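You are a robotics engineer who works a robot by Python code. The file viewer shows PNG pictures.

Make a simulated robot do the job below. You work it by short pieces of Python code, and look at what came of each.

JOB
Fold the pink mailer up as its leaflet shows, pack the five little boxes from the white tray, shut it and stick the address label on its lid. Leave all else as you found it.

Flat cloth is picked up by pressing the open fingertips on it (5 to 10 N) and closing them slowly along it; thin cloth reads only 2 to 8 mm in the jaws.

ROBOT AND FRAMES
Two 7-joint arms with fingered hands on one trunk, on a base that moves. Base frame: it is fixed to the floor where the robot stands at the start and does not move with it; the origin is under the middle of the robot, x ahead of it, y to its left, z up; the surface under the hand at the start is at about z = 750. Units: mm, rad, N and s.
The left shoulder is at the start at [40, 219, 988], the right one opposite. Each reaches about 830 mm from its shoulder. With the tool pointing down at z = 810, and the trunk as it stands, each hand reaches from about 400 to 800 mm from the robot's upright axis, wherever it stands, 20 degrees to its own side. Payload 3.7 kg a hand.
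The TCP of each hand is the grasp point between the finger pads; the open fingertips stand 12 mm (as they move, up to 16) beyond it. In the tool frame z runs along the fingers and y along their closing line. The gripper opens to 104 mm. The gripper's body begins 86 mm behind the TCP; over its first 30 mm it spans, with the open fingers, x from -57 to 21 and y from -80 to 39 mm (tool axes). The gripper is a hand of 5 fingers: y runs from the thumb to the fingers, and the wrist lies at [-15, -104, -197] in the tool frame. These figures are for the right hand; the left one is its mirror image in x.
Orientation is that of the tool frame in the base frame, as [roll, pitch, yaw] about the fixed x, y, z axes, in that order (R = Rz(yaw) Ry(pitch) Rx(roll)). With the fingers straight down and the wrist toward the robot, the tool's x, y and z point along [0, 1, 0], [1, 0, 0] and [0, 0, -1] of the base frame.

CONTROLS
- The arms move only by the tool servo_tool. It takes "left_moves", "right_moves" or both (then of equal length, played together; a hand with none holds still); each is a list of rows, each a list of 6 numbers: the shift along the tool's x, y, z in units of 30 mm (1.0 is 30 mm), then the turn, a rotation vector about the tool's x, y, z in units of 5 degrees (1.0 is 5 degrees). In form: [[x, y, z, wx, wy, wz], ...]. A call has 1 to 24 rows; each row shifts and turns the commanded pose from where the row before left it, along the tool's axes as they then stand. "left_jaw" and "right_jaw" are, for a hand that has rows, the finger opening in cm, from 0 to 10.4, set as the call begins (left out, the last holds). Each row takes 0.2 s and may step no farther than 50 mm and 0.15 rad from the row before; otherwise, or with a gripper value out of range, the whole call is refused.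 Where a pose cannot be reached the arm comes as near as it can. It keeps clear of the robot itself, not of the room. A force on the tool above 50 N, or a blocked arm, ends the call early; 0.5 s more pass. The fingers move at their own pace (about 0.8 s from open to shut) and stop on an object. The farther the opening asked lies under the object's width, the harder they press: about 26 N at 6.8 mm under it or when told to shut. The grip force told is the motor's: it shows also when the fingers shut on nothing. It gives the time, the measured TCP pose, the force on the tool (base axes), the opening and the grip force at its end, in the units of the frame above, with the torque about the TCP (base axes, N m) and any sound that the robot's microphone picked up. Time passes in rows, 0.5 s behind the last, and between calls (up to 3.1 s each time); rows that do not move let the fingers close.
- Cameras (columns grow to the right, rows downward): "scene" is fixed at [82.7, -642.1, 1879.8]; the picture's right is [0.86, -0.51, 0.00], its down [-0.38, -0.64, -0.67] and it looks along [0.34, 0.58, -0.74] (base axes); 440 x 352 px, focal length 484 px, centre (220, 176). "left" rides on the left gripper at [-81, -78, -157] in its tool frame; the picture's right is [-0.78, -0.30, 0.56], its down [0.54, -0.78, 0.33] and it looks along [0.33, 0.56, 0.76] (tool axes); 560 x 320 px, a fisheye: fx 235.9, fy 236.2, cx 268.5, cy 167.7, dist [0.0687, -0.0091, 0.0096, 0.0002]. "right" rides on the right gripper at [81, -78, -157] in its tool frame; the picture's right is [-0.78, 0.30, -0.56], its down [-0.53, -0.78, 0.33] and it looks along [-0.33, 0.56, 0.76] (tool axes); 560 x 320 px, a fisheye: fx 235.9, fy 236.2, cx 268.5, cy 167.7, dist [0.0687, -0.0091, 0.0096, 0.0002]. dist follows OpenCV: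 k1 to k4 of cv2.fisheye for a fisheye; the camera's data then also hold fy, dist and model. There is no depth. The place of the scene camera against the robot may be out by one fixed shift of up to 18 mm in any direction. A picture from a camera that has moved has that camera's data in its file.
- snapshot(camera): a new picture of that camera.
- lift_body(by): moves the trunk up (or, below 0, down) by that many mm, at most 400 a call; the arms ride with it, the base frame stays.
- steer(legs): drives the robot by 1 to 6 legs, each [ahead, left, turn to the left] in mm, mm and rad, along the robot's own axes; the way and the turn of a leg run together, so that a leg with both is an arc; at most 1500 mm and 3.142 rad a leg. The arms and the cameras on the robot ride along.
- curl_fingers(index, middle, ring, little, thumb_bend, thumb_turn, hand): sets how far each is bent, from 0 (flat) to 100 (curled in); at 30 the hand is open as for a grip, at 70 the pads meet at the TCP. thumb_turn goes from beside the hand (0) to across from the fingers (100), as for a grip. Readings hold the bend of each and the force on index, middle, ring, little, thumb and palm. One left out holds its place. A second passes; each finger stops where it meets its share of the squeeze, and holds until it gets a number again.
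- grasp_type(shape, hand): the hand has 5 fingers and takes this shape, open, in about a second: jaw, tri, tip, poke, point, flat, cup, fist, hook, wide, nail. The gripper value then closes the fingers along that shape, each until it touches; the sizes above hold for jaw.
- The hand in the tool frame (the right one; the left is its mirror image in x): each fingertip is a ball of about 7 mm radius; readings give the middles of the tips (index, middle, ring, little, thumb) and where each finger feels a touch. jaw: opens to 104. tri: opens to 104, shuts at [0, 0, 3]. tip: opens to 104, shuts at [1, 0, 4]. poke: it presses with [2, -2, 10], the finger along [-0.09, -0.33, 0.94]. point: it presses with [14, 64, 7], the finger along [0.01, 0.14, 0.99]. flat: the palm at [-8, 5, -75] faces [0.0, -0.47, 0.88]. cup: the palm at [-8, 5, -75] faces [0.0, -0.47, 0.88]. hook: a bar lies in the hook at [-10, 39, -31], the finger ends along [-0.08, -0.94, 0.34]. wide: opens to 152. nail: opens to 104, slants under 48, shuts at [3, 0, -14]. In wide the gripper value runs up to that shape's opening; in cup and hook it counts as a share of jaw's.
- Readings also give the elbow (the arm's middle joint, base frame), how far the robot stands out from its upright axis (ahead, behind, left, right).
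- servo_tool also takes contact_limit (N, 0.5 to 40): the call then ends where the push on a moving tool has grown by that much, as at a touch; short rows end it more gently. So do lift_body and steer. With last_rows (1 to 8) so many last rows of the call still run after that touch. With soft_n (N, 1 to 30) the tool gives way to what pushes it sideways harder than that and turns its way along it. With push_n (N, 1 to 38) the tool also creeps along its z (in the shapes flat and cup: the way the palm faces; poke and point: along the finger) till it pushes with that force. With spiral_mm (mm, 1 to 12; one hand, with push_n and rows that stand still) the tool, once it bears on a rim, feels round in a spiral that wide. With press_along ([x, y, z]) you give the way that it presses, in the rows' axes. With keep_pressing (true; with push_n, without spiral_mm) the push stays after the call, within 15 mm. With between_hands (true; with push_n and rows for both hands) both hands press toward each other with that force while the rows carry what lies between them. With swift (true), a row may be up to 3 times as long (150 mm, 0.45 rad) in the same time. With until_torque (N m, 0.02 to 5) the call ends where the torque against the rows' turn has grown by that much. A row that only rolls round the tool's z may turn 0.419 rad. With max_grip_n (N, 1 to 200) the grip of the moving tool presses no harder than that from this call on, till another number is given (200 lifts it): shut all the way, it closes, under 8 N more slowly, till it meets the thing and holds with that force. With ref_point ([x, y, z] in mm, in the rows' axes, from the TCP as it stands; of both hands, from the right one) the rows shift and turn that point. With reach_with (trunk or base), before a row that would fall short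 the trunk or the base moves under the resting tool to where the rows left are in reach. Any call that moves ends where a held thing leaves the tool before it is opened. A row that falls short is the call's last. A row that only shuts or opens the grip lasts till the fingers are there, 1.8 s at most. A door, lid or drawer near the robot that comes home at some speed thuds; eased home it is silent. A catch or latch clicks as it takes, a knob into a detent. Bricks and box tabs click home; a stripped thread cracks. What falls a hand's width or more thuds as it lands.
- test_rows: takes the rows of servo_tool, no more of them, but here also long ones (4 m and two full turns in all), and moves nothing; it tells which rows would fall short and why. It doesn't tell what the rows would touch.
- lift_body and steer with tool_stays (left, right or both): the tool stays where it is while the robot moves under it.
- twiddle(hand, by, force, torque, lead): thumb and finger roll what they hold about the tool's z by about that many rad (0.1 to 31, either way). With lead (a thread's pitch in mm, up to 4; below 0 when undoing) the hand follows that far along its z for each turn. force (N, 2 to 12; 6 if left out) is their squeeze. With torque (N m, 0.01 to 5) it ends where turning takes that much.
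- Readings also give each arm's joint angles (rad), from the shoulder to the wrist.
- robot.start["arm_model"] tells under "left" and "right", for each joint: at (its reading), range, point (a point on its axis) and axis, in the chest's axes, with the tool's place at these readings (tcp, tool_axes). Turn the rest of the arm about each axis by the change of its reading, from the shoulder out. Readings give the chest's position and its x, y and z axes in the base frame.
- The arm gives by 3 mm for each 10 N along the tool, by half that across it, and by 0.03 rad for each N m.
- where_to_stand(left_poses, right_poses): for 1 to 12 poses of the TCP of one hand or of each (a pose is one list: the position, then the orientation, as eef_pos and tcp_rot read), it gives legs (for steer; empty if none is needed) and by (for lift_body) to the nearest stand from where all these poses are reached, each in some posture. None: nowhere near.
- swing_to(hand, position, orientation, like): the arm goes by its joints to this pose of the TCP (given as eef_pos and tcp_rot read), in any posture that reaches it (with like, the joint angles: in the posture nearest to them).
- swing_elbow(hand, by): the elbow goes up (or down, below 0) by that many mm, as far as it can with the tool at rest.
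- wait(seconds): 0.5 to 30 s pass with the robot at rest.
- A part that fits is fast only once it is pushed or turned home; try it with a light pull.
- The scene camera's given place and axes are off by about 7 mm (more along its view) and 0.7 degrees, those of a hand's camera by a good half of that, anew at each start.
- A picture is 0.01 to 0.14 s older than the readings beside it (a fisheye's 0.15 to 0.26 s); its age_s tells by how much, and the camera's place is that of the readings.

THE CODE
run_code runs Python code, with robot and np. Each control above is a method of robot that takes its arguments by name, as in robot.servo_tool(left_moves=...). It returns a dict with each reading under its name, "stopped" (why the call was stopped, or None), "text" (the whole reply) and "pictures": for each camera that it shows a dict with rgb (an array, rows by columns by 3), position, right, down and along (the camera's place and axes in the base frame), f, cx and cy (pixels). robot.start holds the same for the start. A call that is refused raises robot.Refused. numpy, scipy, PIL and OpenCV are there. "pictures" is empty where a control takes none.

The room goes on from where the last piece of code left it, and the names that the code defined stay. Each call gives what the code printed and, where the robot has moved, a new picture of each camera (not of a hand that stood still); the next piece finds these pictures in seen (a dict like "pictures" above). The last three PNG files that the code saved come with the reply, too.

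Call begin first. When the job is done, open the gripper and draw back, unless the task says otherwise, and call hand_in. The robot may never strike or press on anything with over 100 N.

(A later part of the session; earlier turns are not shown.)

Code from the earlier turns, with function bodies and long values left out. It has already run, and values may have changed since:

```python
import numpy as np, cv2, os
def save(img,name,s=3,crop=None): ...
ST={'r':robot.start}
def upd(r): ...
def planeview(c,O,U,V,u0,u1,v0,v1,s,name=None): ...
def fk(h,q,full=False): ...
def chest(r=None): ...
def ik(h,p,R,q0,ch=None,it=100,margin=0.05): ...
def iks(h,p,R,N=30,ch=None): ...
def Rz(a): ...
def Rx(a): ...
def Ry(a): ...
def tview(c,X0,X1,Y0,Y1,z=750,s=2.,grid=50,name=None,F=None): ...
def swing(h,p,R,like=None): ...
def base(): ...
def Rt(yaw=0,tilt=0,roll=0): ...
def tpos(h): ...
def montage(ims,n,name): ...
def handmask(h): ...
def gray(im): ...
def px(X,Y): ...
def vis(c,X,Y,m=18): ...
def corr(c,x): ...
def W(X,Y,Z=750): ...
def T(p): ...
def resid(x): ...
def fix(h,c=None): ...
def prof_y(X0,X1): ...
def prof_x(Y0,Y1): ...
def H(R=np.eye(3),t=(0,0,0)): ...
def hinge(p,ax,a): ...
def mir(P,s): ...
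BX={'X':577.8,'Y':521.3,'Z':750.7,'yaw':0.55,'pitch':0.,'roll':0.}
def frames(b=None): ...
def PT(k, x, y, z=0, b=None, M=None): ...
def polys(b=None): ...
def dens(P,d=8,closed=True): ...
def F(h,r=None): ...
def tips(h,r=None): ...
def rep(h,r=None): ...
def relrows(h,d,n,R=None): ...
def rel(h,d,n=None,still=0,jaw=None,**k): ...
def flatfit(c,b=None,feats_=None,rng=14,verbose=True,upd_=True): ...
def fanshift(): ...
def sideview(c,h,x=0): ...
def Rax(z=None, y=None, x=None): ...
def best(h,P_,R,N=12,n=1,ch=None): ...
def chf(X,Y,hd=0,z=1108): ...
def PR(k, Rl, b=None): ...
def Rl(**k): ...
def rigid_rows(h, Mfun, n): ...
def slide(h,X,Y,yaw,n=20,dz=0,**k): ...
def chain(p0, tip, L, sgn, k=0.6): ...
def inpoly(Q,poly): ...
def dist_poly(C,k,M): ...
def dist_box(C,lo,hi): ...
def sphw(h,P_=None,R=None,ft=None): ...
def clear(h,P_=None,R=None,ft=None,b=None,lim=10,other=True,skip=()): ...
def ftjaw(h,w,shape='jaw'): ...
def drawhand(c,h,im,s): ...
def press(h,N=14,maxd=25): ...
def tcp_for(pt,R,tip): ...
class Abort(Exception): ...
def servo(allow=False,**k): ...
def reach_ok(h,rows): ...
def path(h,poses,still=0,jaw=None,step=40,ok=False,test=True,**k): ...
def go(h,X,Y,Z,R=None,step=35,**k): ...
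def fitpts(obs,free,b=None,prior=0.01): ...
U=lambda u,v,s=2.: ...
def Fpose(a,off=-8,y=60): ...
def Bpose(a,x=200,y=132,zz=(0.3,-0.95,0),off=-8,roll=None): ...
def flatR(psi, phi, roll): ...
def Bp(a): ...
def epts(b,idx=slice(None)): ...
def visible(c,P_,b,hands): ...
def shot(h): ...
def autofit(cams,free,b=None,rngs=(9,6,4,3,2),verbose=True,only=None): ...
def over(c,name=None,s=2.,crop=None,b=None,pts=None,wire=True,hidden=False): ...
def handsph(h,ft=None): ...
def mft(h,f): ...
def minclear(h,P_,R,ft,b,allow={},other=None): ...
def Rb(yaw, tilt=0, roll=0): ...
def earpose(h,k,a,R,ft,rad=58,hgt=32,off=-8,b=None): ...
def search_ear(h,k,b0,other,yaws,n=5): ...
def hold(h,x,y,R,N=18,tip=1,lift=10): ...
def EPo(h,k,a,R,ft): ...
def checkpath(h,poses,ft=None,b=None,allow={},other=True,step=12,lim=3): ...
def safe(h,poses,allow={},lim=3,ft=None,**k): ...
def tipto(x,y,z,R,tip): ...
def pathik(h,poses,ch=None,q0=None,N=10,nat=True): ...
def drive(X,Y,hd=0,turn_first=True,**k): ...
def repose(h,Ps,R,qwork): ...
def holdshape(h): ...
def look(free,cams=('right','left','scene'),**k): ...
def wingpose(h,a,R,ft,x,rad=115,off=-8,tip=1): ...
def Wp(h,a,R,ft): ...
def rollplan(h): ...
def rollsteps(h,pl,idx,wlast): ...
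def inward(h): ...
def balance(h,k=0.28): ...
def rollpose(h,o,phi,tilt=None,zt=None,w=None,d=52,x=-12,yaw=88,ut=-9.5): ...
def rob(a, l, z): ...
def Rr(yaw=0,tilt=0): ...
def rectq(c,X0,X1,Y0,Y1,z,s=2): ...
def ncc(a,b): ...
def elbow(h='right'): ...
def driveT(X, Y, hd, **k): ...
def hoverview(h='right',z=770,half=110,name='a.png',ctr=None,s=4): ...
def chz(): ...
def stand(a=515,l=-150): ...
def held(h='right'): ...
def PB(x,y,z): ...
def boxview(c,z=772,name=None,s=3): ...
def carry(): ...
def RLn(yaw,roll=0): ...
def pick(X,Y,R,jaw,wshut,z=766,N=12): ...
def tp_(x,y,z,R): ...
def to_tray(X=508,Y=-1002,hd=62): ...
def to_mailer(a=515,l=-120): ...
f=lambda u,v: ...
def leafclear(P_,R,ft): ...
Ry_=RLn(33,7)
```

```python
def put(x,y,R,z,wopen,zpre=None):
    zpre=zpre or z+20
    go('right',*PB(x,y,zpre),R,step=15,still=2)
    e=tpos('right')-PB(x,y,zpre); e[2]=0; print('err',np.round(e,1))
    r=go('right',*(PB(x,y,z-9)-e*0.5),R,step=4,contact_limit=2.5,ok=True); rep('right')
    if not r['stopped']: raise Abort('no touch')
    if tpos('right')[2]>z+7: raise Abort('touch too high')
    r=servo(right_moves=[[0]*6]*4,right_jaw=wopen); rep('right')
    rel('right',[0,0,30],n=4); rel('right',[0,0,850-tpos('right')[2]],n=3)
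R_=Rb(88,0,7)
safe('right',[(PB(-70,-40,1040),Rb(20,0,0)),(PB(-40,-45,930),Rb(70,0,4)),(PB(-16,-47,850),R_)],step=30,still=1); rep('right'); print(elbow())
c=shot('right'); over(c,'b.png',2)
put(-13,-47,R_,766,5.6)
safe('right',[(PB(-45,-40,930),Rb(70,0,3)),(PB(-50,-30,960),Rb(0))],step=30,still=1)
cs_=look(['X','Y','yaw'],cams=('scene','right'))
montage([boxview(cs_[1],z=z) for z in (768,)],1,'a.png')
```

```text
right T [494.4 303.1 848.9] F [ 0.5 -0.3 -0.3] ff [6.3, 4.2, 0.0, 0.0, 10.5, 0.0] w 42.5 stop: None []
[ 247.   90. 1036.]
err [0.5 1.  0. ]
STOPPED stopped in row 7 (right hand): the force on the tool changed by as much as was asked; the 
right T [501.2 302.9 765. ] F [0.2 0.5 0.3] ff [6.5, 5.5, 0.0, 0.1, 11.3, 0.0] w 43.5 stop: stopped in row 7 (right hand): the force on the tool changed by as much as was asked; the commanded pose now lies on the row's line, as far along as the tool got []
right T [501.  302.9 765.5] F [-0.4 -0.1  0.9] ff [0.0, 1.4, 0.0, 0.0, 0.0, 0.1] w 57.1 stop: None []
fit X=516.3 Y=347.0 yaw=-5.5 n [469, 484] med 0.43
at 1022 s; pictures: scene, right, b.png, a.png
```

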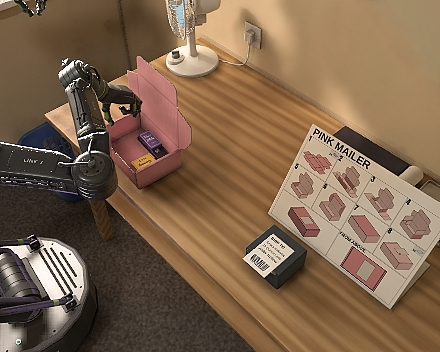

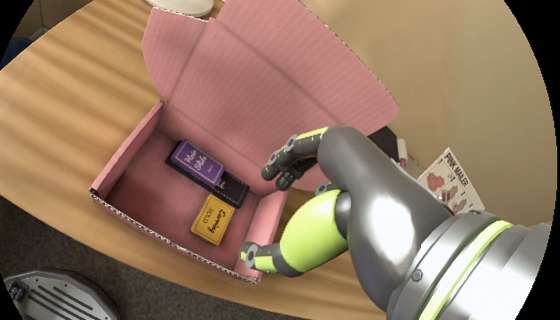

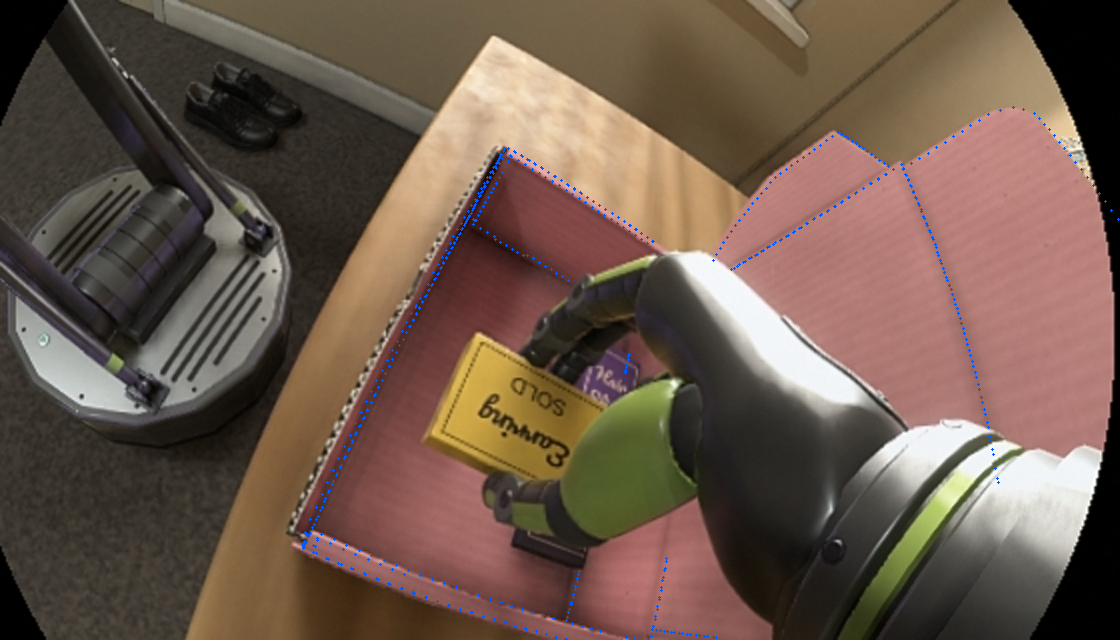

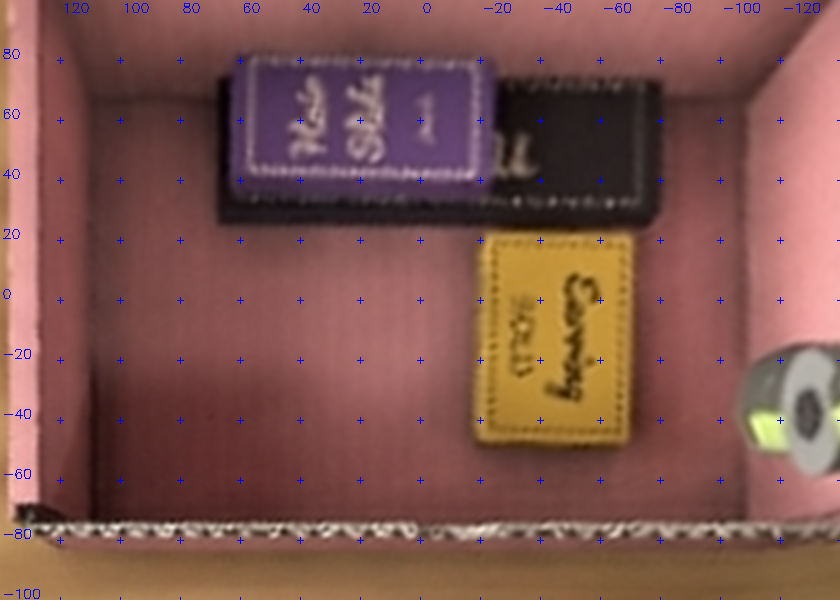

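```python
safe('right',[(PB(-50,0,1090),Rb(0))]); carry()
to_tray(505,-1002,55); print(elbow('right'),chz())
r=upd(robot.grasp_type(shape='tip',hand='right'))
go('right',930,-650,1030,RLn(65,0),step=30); print(elbow())
go('right',985,-615,900,RLn(85,0),step=30); print(elbow())
go('right',989,-607,815,RLn(90,0),step=25,jaw=9.6,still=2); print(elbow()); rep('right'); print(np.round(ST['r']['right_fingertips'],1))
c=hoverview(z=770)
```

```text
base [ -46.8 -114.6   -0.3] None
base [ -49.4 -729.5   -0.2] None
base [  141.6 -1015.4    28.9] None
base [  458.  -1011.7    48.5] None
base [  511.4 -1004.7    55.3] None
[ 1011. -1012.  1184.] 1120.7
[ 1017. -1004.  1132.]
[ 1018. -1012.  1068.]
[ 1004. -1002.  1033.]
right T [ 987.8 -607.3  818.5] F [0.3 0.2 0.2] ff [0.0, 0.0, 0.0, 0.0, 0.0, 0.0] w 91.1 stop: None []
[[ -0.6  53.8   3.3]
 [ -9.4  -3.7 -46.6]
 [-25.   -7.2 -54.7]
 [-36.5  -8.1 -62.2]
 [ -0.2 -56.3   3.2]]
at 1048 s; pictures: scene, right, left, a.png
```

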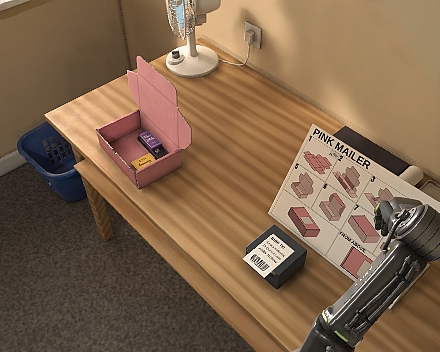

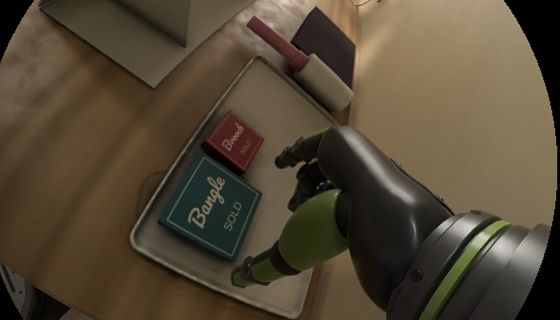

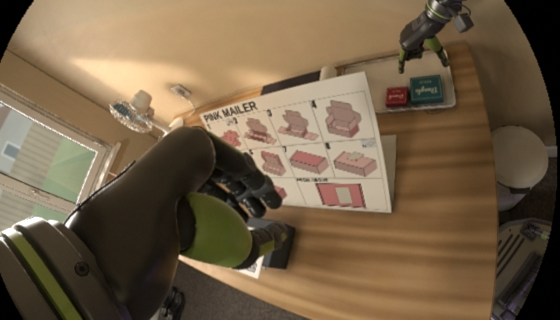

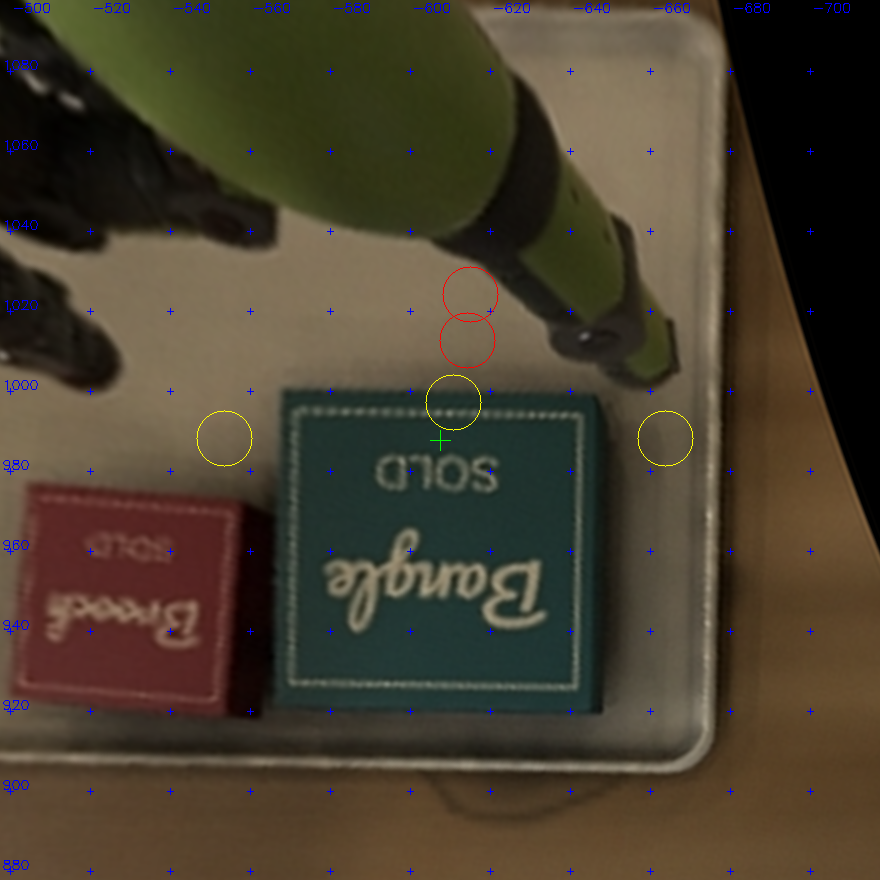

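```python
R_=RLn(89.5,0)
go('right',987,-605.5,795,R_,jaw=9.4,step=12,still=2); rep('right')
e=tpos('right')-[987,-605.5,795]
r=go('right',987-e[0],-605.5-e[1],767,R_,contact_limit=3,ok=True,step=10); rep('right'); print(np.round(tips('right')[[0,4]]))
if r['stopped']: raise Abort('touch')
r=servo(right_moves=[[0]*6]*6,right_jaw=6.0,max_grip_n=7); rep('right')
r=rel('right',[45,1,0.5],n=9,still=1,contact_limit=5); rep('right')
r=servo(right_moves=[[0]*6]*4,right_jaw=9.4); rep('right')
rel('right',[0,0,50],n=4)
r=upd(robot.grasp_type(shape='tri',hand='right'))
go('right',1005,-606,820,R_,jaw=9.4,step=15,still=3); rep('right')
c=hoverview(z=770)
```

```text
right T [ 986.4 -604.4  793.5] F [ 0.2 -0.1 -0.3] ff [0.1, 0.0, 0.0, 0.1, 0.0, 0.0] w 90.1 stop: None []
right T [ 988.3 -606.3  765.8] F [ 0.4  0.2 -0.8] ff [0.1, 0.1, 0.0, 0.0, 0.1, 0.0] w 90.1 stop: None []
[[ 989. -552.  763.]
 [ 988. -661.  763.]]
right T [ 988.2 -606.   766. ] F [ 0.1 -0.  -0.2] ff [6.6, 0.0, 0.0, 0.1, 6.4, 0.0] w 77.1 stop: None []
right T [1033.9 -606.2  766.1] F [-0.6  0.   0. ] ff [6.6, 0.1, 0.0, 0.1, 6.6, 0.1] w 77.0 stop: None []
right T [1034.2 -606.6  765.9] F [ 0.   0.  -0.3] ff [0.0, 0.0, 0.0, 0.0, 0.0, 0.0] w 94.7 stop: None []
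right T [1005.8 -606.7  820.6] F [-0.3 -0.1  0. ] ff [0.0, 0.0, 0.1, 0.0, 0.0, 0.0] w 93.2 stop: None []
at 1060 s; pictures: scene, right, a.png
```

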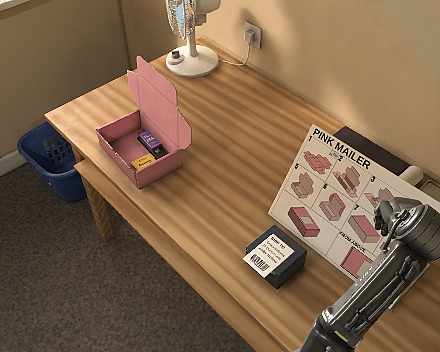

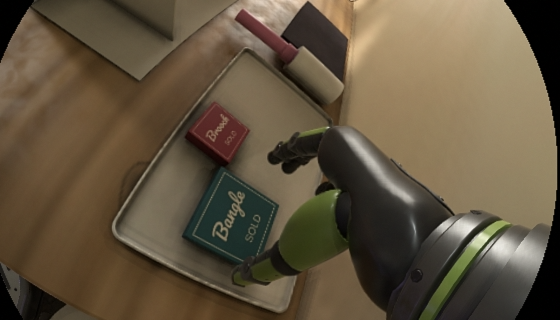

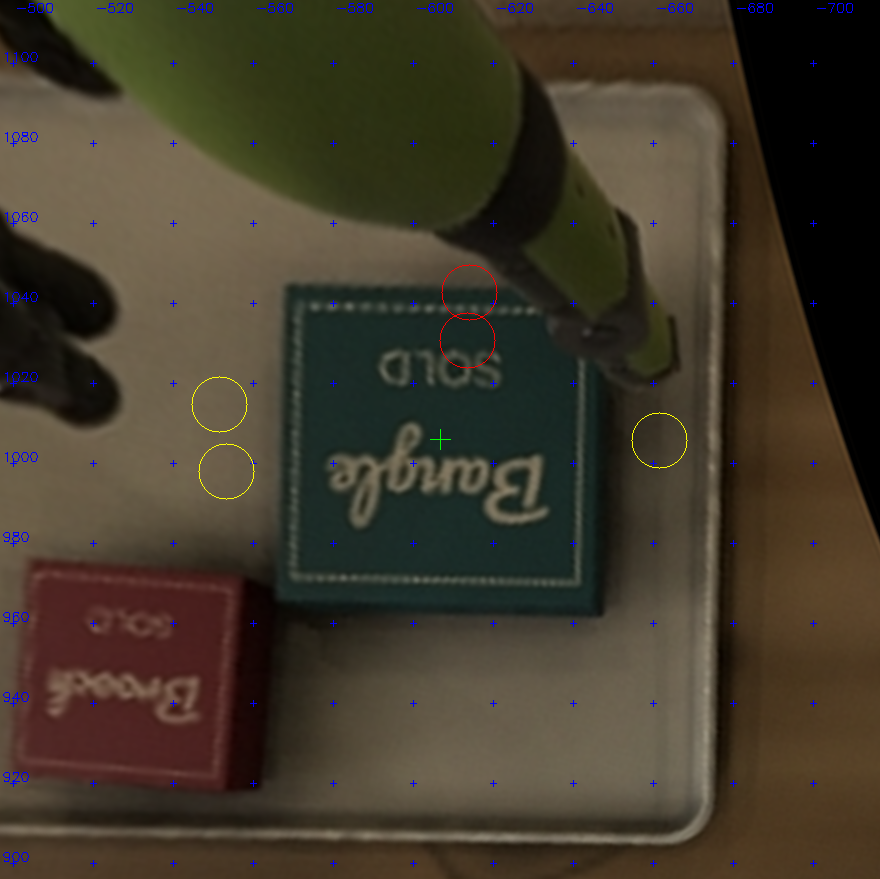

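```python
pick(1004.5,-606.5,RLn(89,0),9.4,6.0,z=767,N=14); print(elbow())
```

```text
right T [1005.  -604.4  768.3] F [-1.  -0.1 -0.7] ff [0.1, 0.0, 0.0, 0.0, 0.1, 0.0] w 93.2 stop: None []
[[ 998. -551.  764.]
 [1014. -549.  765.]
 [1004. -659.  765.]]
right T [1005.2 -604.5  768.5] F [ 0.1 -0.2  0.1] ff [6.7, 5.3, 0.0, 0.1, 11.9, 0.1] w 77.9 stop: None []
right T [1004.3 -605.1  808.3] F [ 0.1  0.4 -0.3] ff [6.0, 5.6, 0.0, 0.0, 11.6, 0.0] w 79.0 stop: None []
[ 1001. -1003.  1032.]
at 1065 s; pictures: scene, right, a.png
```

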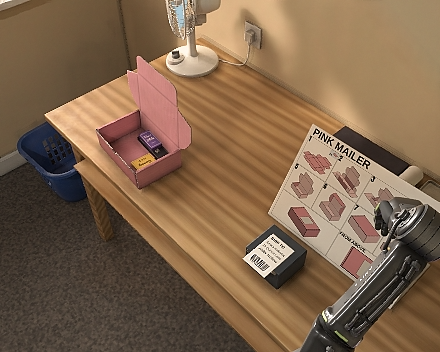

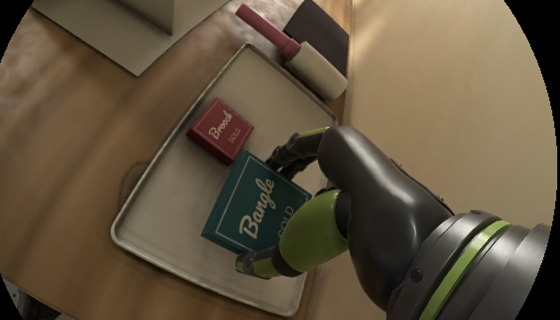

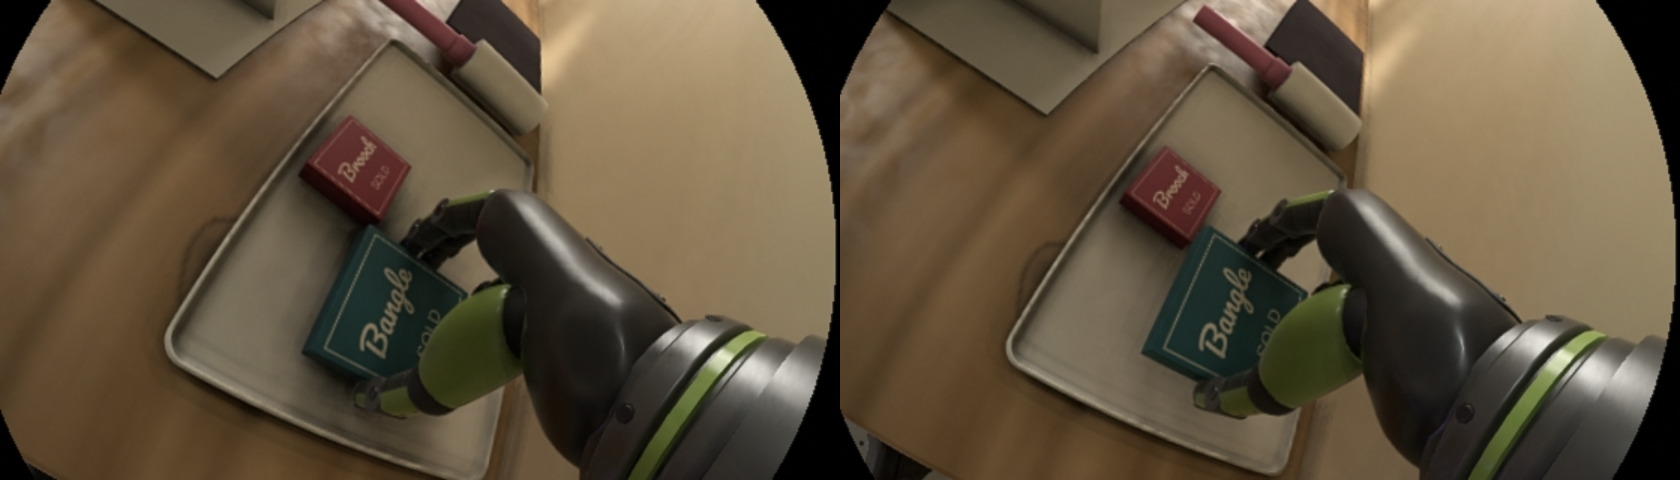

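```python
go('right',985,-625,920,RLn(80,0),step=25); go('right',930,-650,1030,RLn(62,0),step=30); carry(); held()
to_mailer(515,-110)
cs_=look(['X','Y','yaw'],cams=('scene','right','left'))
R_=Rb(90,0,0)
safe('right',[(PB(-70,0,1040),Rb(20,0,0)),(PB(-40,30,930),Rb(70,0,0)),(PB(-16,39,850),R_),(PB(-15,39,800),R_)],step=25,still=2); rep('right'); print(elbow())
print(np.round(Rz(-BX['yaw'])@(tpos('right')-PB(0,0,0)),1))
c=shot('right'); over(c,'b.png',2)
montage([boxview(c,z=z) for z in (802,768)],2,'a.png')
```

```text
held w 78.2 [ 6.4  5.   0.1  0.1 11.4  0. ]
base [  467.8 -1007.5    48. ] None
base [  144.9 -1011.1    29.2] None
base [ -45.8 -722.9    0.2] None
base [-45.9 -97.1   0.8] None
base [  8.9 484.1  -5.8] None
held w 77.9 [ 6.5  4.8  0.   0.  11.1  0.1]
base [ 11.1 513.7  -5.7] None
fit X=517.6 Y=350.2 yaw=-5.0 n [470, 494, 566] med 0.42
right T [506.3 392.7 799.4] F [ 0.2 -0.  -0.9] ff [6.5, 4.8, 0.1, 0.0, 11.2, 0.0] w 78.0 stop: None []
[ 272.  113. 1011.]
[-14.9  41.4 799.4]
at 1094 s; pictures: scene, right, left, b.png, a.png
```

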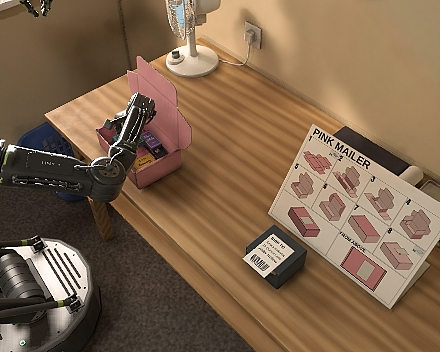

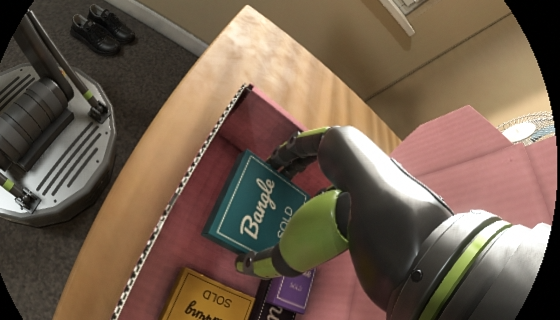

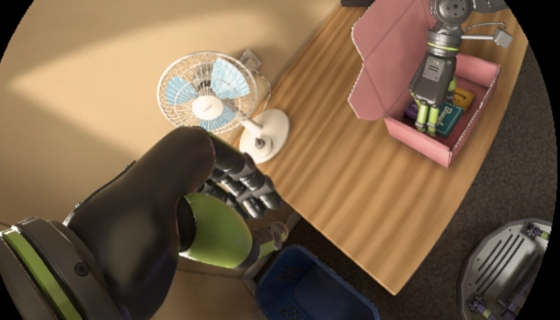

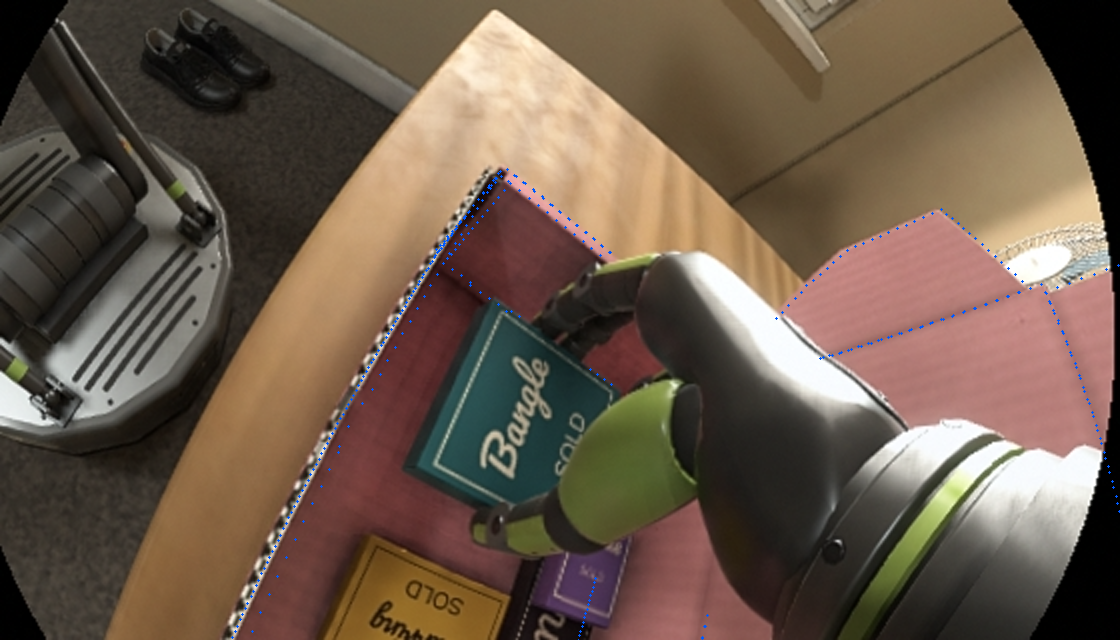

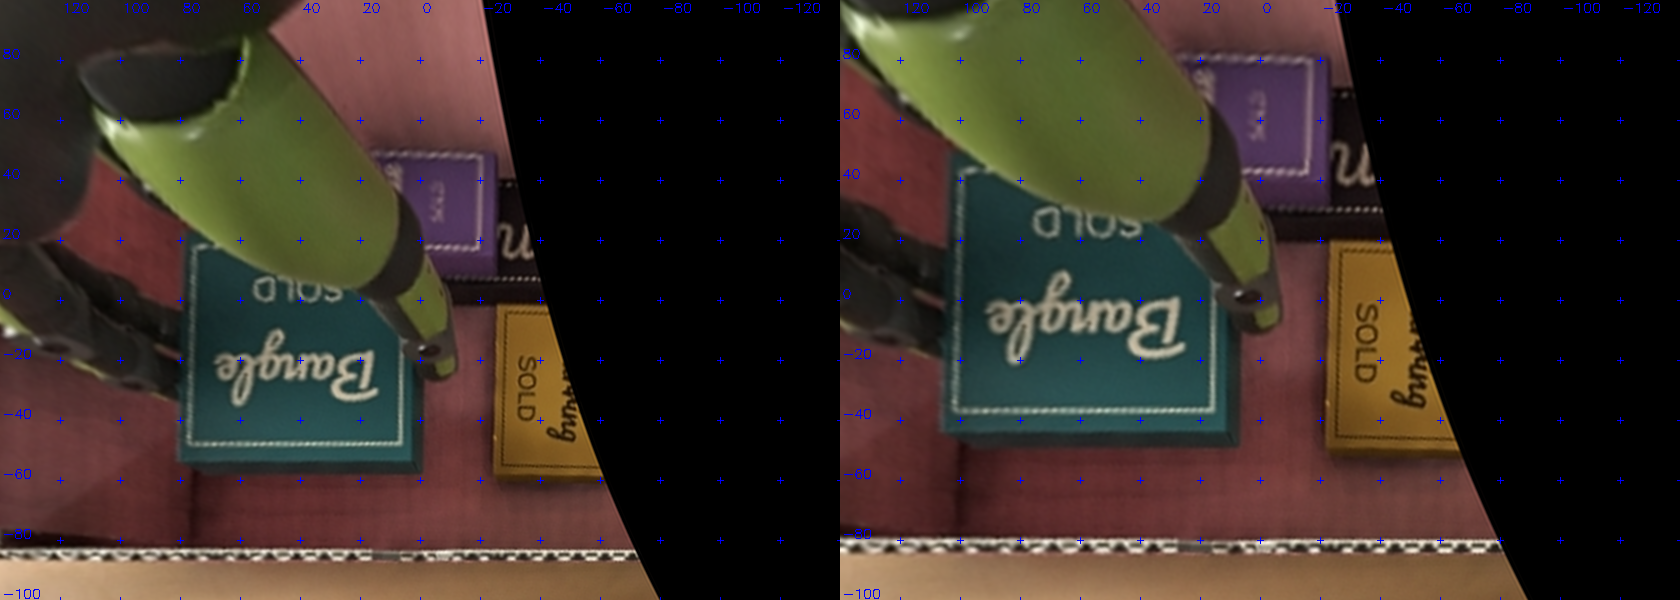

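```python
put(-16,39,R_,767,9.0,zpre=790)
safe('right',[(PB(-45,20,930),Rb(70,0,0)),(PB(-50,-30,960),Rb(0))],step=30,still=1)
cs_=look(['X','Y','yaw'],cams=('scene','right'))
montage([boxview(cs_[1],z=z) for z in (769,)],1,'a.png')
```

```text
err [-0.1 -0.7  0. ]
STOPPED stopped in row 8 (right hand): the force on the tool changed by as much as was asked; the 
right T [505.3 389.4 766.4] F [ 0.5 -0.6  0.6] ff [6.0, 5.2, 0.0, 0.0, 11.2, 0.0] w 78.5 stop: stopped in row 8 (right hand): the force on the tool changed by as much as was asked; the commanded pose now lies on the row's line, as far along as the tool got []
right T [505.3 389.3 766.4] F [-0.2  0.   0. ] ff [0.0, 0.0, 0.0, 0.0, 0.0, 0.0] w 91.1 stop: None []
fit X=516.1 Y=345.9 yaw=-6.5 n [445, 492] med 0.44
at 1105 s; pictures: scene, right, a.png
```

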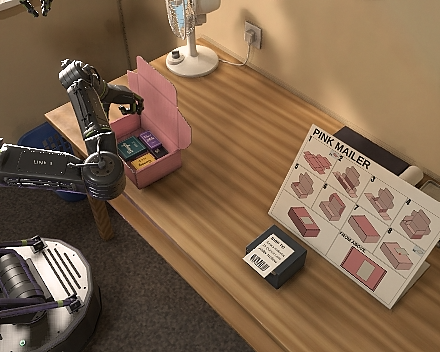

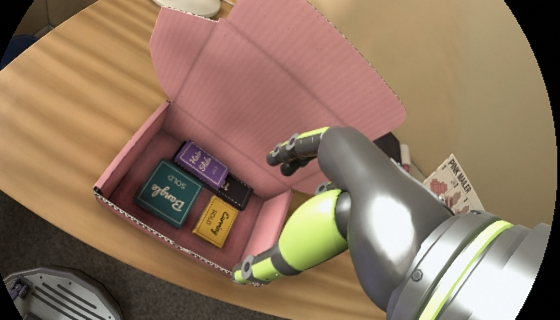

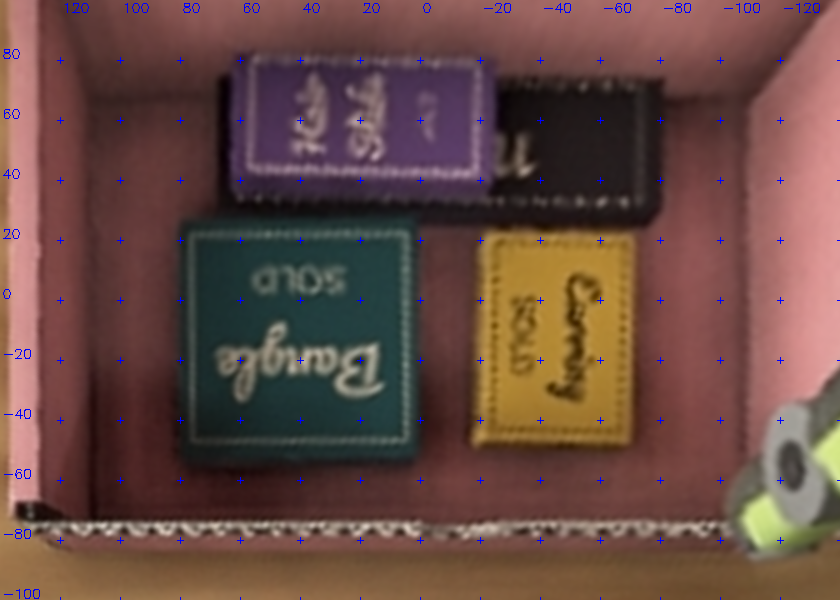

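```python
safe('right',[(PB(-50,0,1090),Rb(0))]); carry()
to_tray(503,-1002,60); print(elbow('right'),chz())
go('right',930,-650,1030,RLn(65,0),step=30,jaw=7.0); print(elbow())
go('right',975,-590,900,RLn(82,0),step=30); print(elbow())
R_=RLn(86,0)
print([leafclear((950,-531,z),R_,None) for z in (766,800,830,860)], pathik('right',[((950,-531,z),R_) for z in (830,766)],q0=ST['r']['right_joint angles']))
go('right',950,-531,825,R_,step=25,still=2); print(elbow()); rep('right')
c=hoverview(z=778)
```

```text
base [-35.2 -97.5   0.2] None
base [ -51.5 -704.8   -0.4] None
base [  152.5 -1022.9    30.3] None
base [  458.1 -1012.6    47.6] None
base [ 502.8 -999.4   60.1] None
[1004. -974. 1181.] 1125.4
[ 1020. -1003.  1127.]
[1014. -993. 1071.]
[('cam', 99), ('cam', 87), ('cam', 80), ('cam', 80)] (0.95, [1.26, 0.59, -1.34, 1.3, 1.13, -0.92, 0.29], [1.16, 0.55, -1.37, 1.21, 1.09, -0.8, 0.27])
[ 981. -929. 1038.]
right T [ 953.3 -530.3  828.3] F [ 0.2  0.5 -0.3] ff [0.1, 0.0, 0.0, 0.0, 0.1, 0.1] w 69.8 stop: None []
at 1129 s; pictures: scene, right, left, a.png
```

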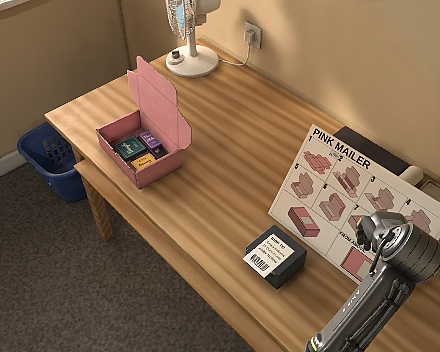

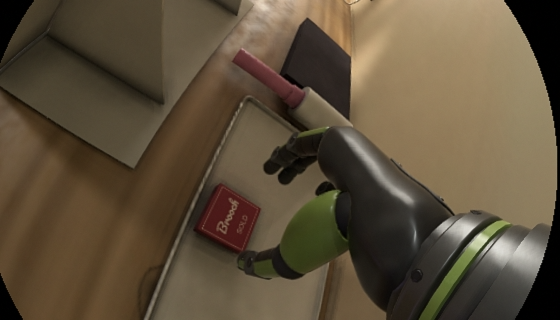

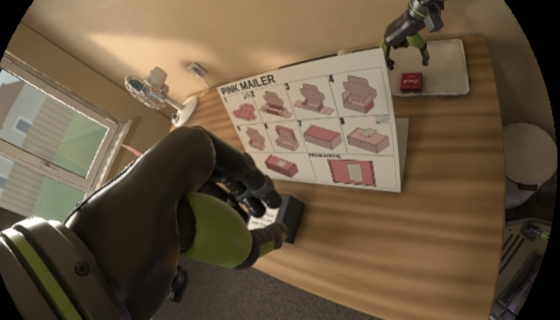

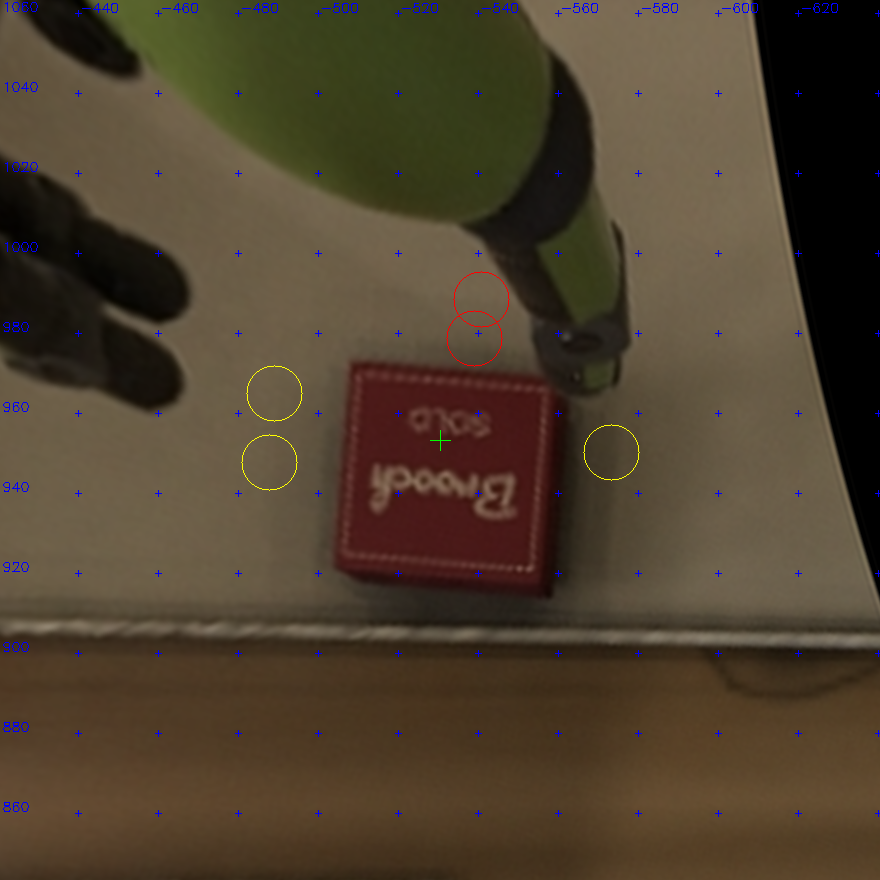

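```python
pick(947,-531,RLn(85.5,0),6.8,3.4,z=768,N=12); print(elbow())
```

```text
right T [ 951.3 -528.6  765.4] F [-0.   0.4  0.8] ff [0.0, 0.0, 0.0, 0.0, 0.0, 0.0] w 68.3 stop: None []
[[ 945. -487.  761.]
 [ 963. -488.  761.]
 [ 948. -570.  762.]]
right T [ 951.3 -528.6  765.6] F [-0.2  0.2  0.1] ff [5.6, 6.0, 0.1, 0.0, 11.6, 0.1] w 48.9 stop: None []
right T [ 949.3 -530.7  806.9] F [ 0.1 -0.1 -0.2] ff [5.5, 5.9, 0.1, 0.0, 11.7, 0.0] w 48.9 stop: None []
[ 979. -930. 1030.]
at 1135 s; pictures: scene, right, a.png
```

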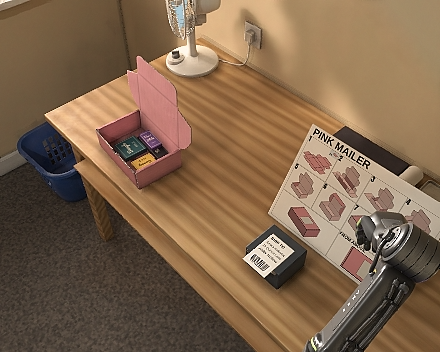

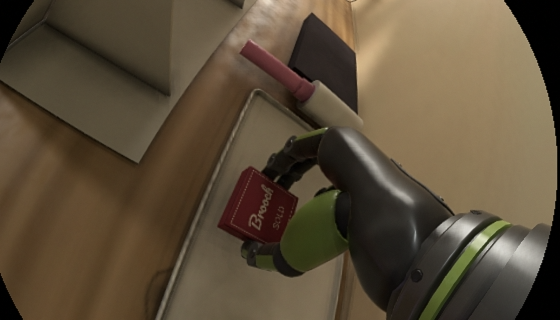

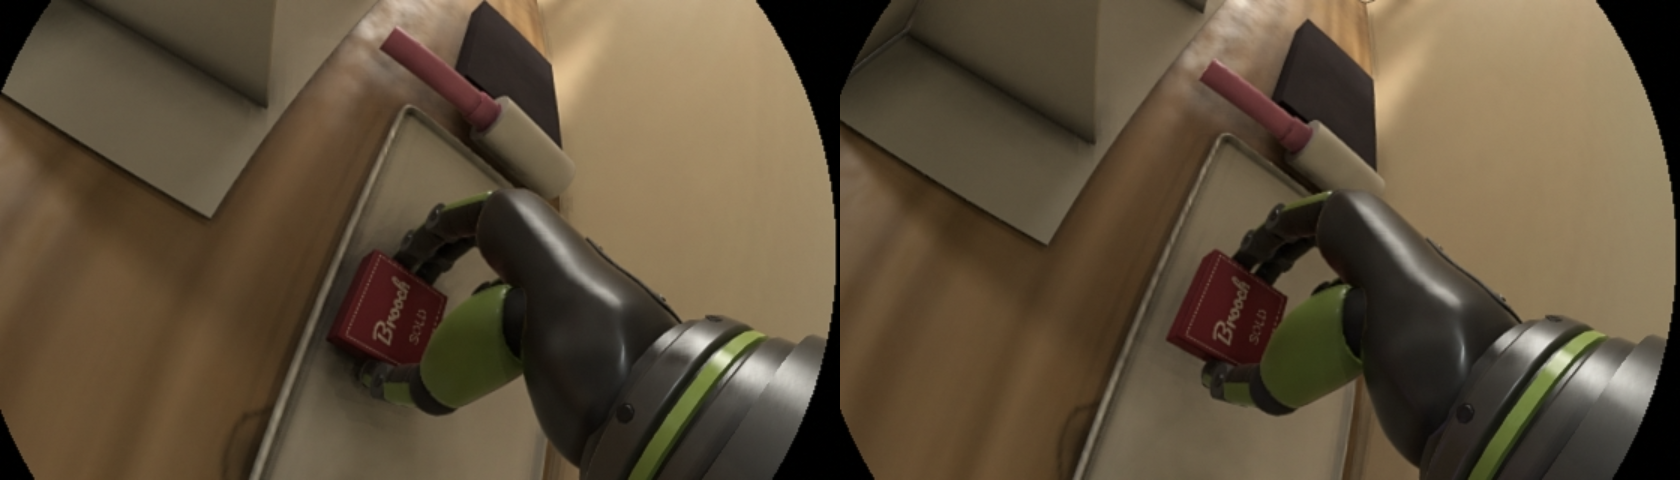

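```python
go('right',975,-600,900,RLn(80,0),step=25); go('right',930,-650,1030,RLn(62,0),step=30); carry(); held()
ctray_end=shot('right')
to_mailer(515,-110)
cs_=look(['X','Y','yaw'],cams=('scene','right','left'))
R_=Rb(90,0,0)
safe('right',[(PB(-70,0,1040),Rb(20,0,0)),(PB(-40,30,930),Rb(70,0,0)),(PB(-10,38,850),R_),(PB(-8,38,810),R_)],step=25,still=2); rep('right'); print(elbow())
print(np.round(Rz(-BX['yaw'])@(tpos('right')-PB(0,0,0)),1))
c=shot('right'); over(c,'b.png',2); save(ctray_end['rgb'],'a.png',2)
```

```text
held w 48.4 [ 5.7  5.4  0.1  0.  11.3  0. ]
base [  470.5 -1011.3    48. ] None
base [  139.9 -1007.2    29.8] None
base [ -50.5 -719.7    0.9] None
base [ -37.2 -117.7   -0. ] None
base [ -1.  511.9  -5.4] None
held w 48.3 [ 5.2  6.5  0.   0.1 11.7  0. ]
base [ 20.6 514.5  -6.5] None
fit X=515.9 Y=348.6 yaw=-5.2 n [468, 538, 554] med 0.45
right T [508.8 388.9 806.4] F [ 0.4  0.1 -0.4] ff [5.4, 6.4, 0.0, 0.0, 11.6, 0.0] w 48.8 stop: None []
[ 275.  113. 1014.]
[-10.7  39.5 806.4]
at 1163 s; pictures: scene, right, left, b.png, a.png
```

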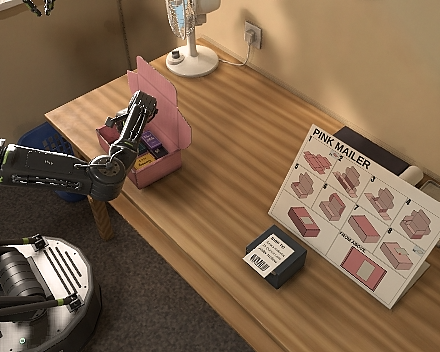

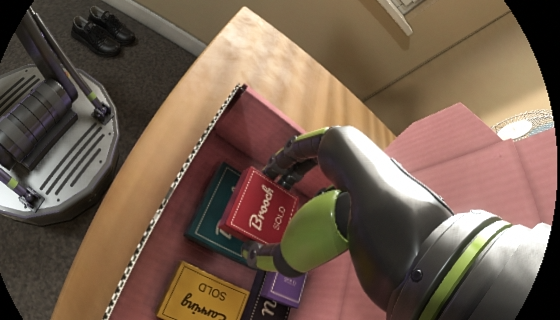

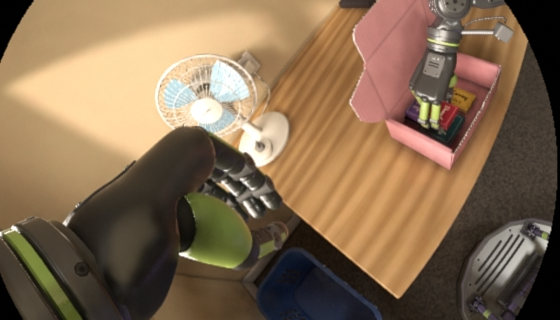

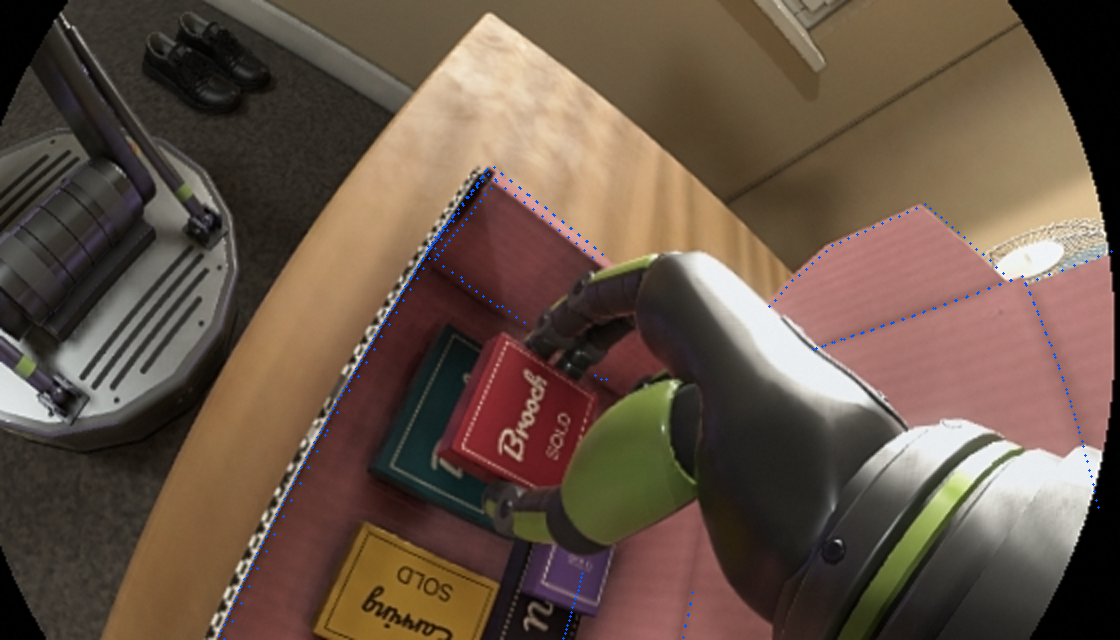

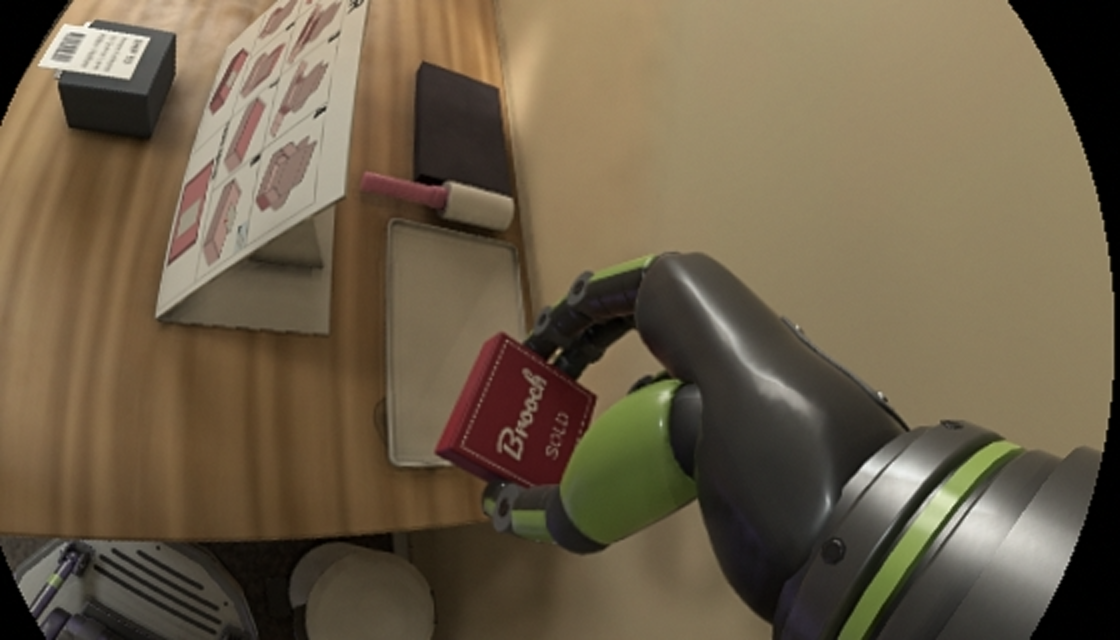

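```python
put(-7,39,R_,784,6.4,zpre=803)
safe('right',[(PB(-45,20,930),Rb(70,0,0)),(PB(-50,-30,960),Rb(0))],step=30,still=1)
cs_=look(['X','Y','yaw'],cams=('scene','right','left'))
montage([boxview(cs_[1],z=z) for z in (769,795)],2,'a.png'); save(cs_[0]['rgb'],'s.png',5,crop=(80,50,220,200))
r=servo(right_moves=[[0]*6],max_grip_n=200)
```

```text
err [-0.3 -1.1  0. ]
STOPPED stopped in row 8 (right hand): the force on the tool changed by as much as was asked; the 
right T [514.4 388.3 780.3] F [ 0.3 -0.6  0.8] ff [5.6, 5.4, 0.1, 0.0, 11.4, 0.0] w 48.2 stop: stopped in row 8 (right hand): the force on the tool changed by as much as was asked; the commanded pose now lies on the row's line, as far along as the tool got []
right T [514.4 388.2 780.1] F [-0.1 -0.   0.5] ff [0.0, 0.3, 0.0, 0.1, 0.0, 0.0] w 64.1 stop: None []
fit X=517.9 Y=345.8 yaw=-5.3 n [444, 364, 557] med 0.44
at 1173 s; pictures: scene, right, a.png, s.png
```

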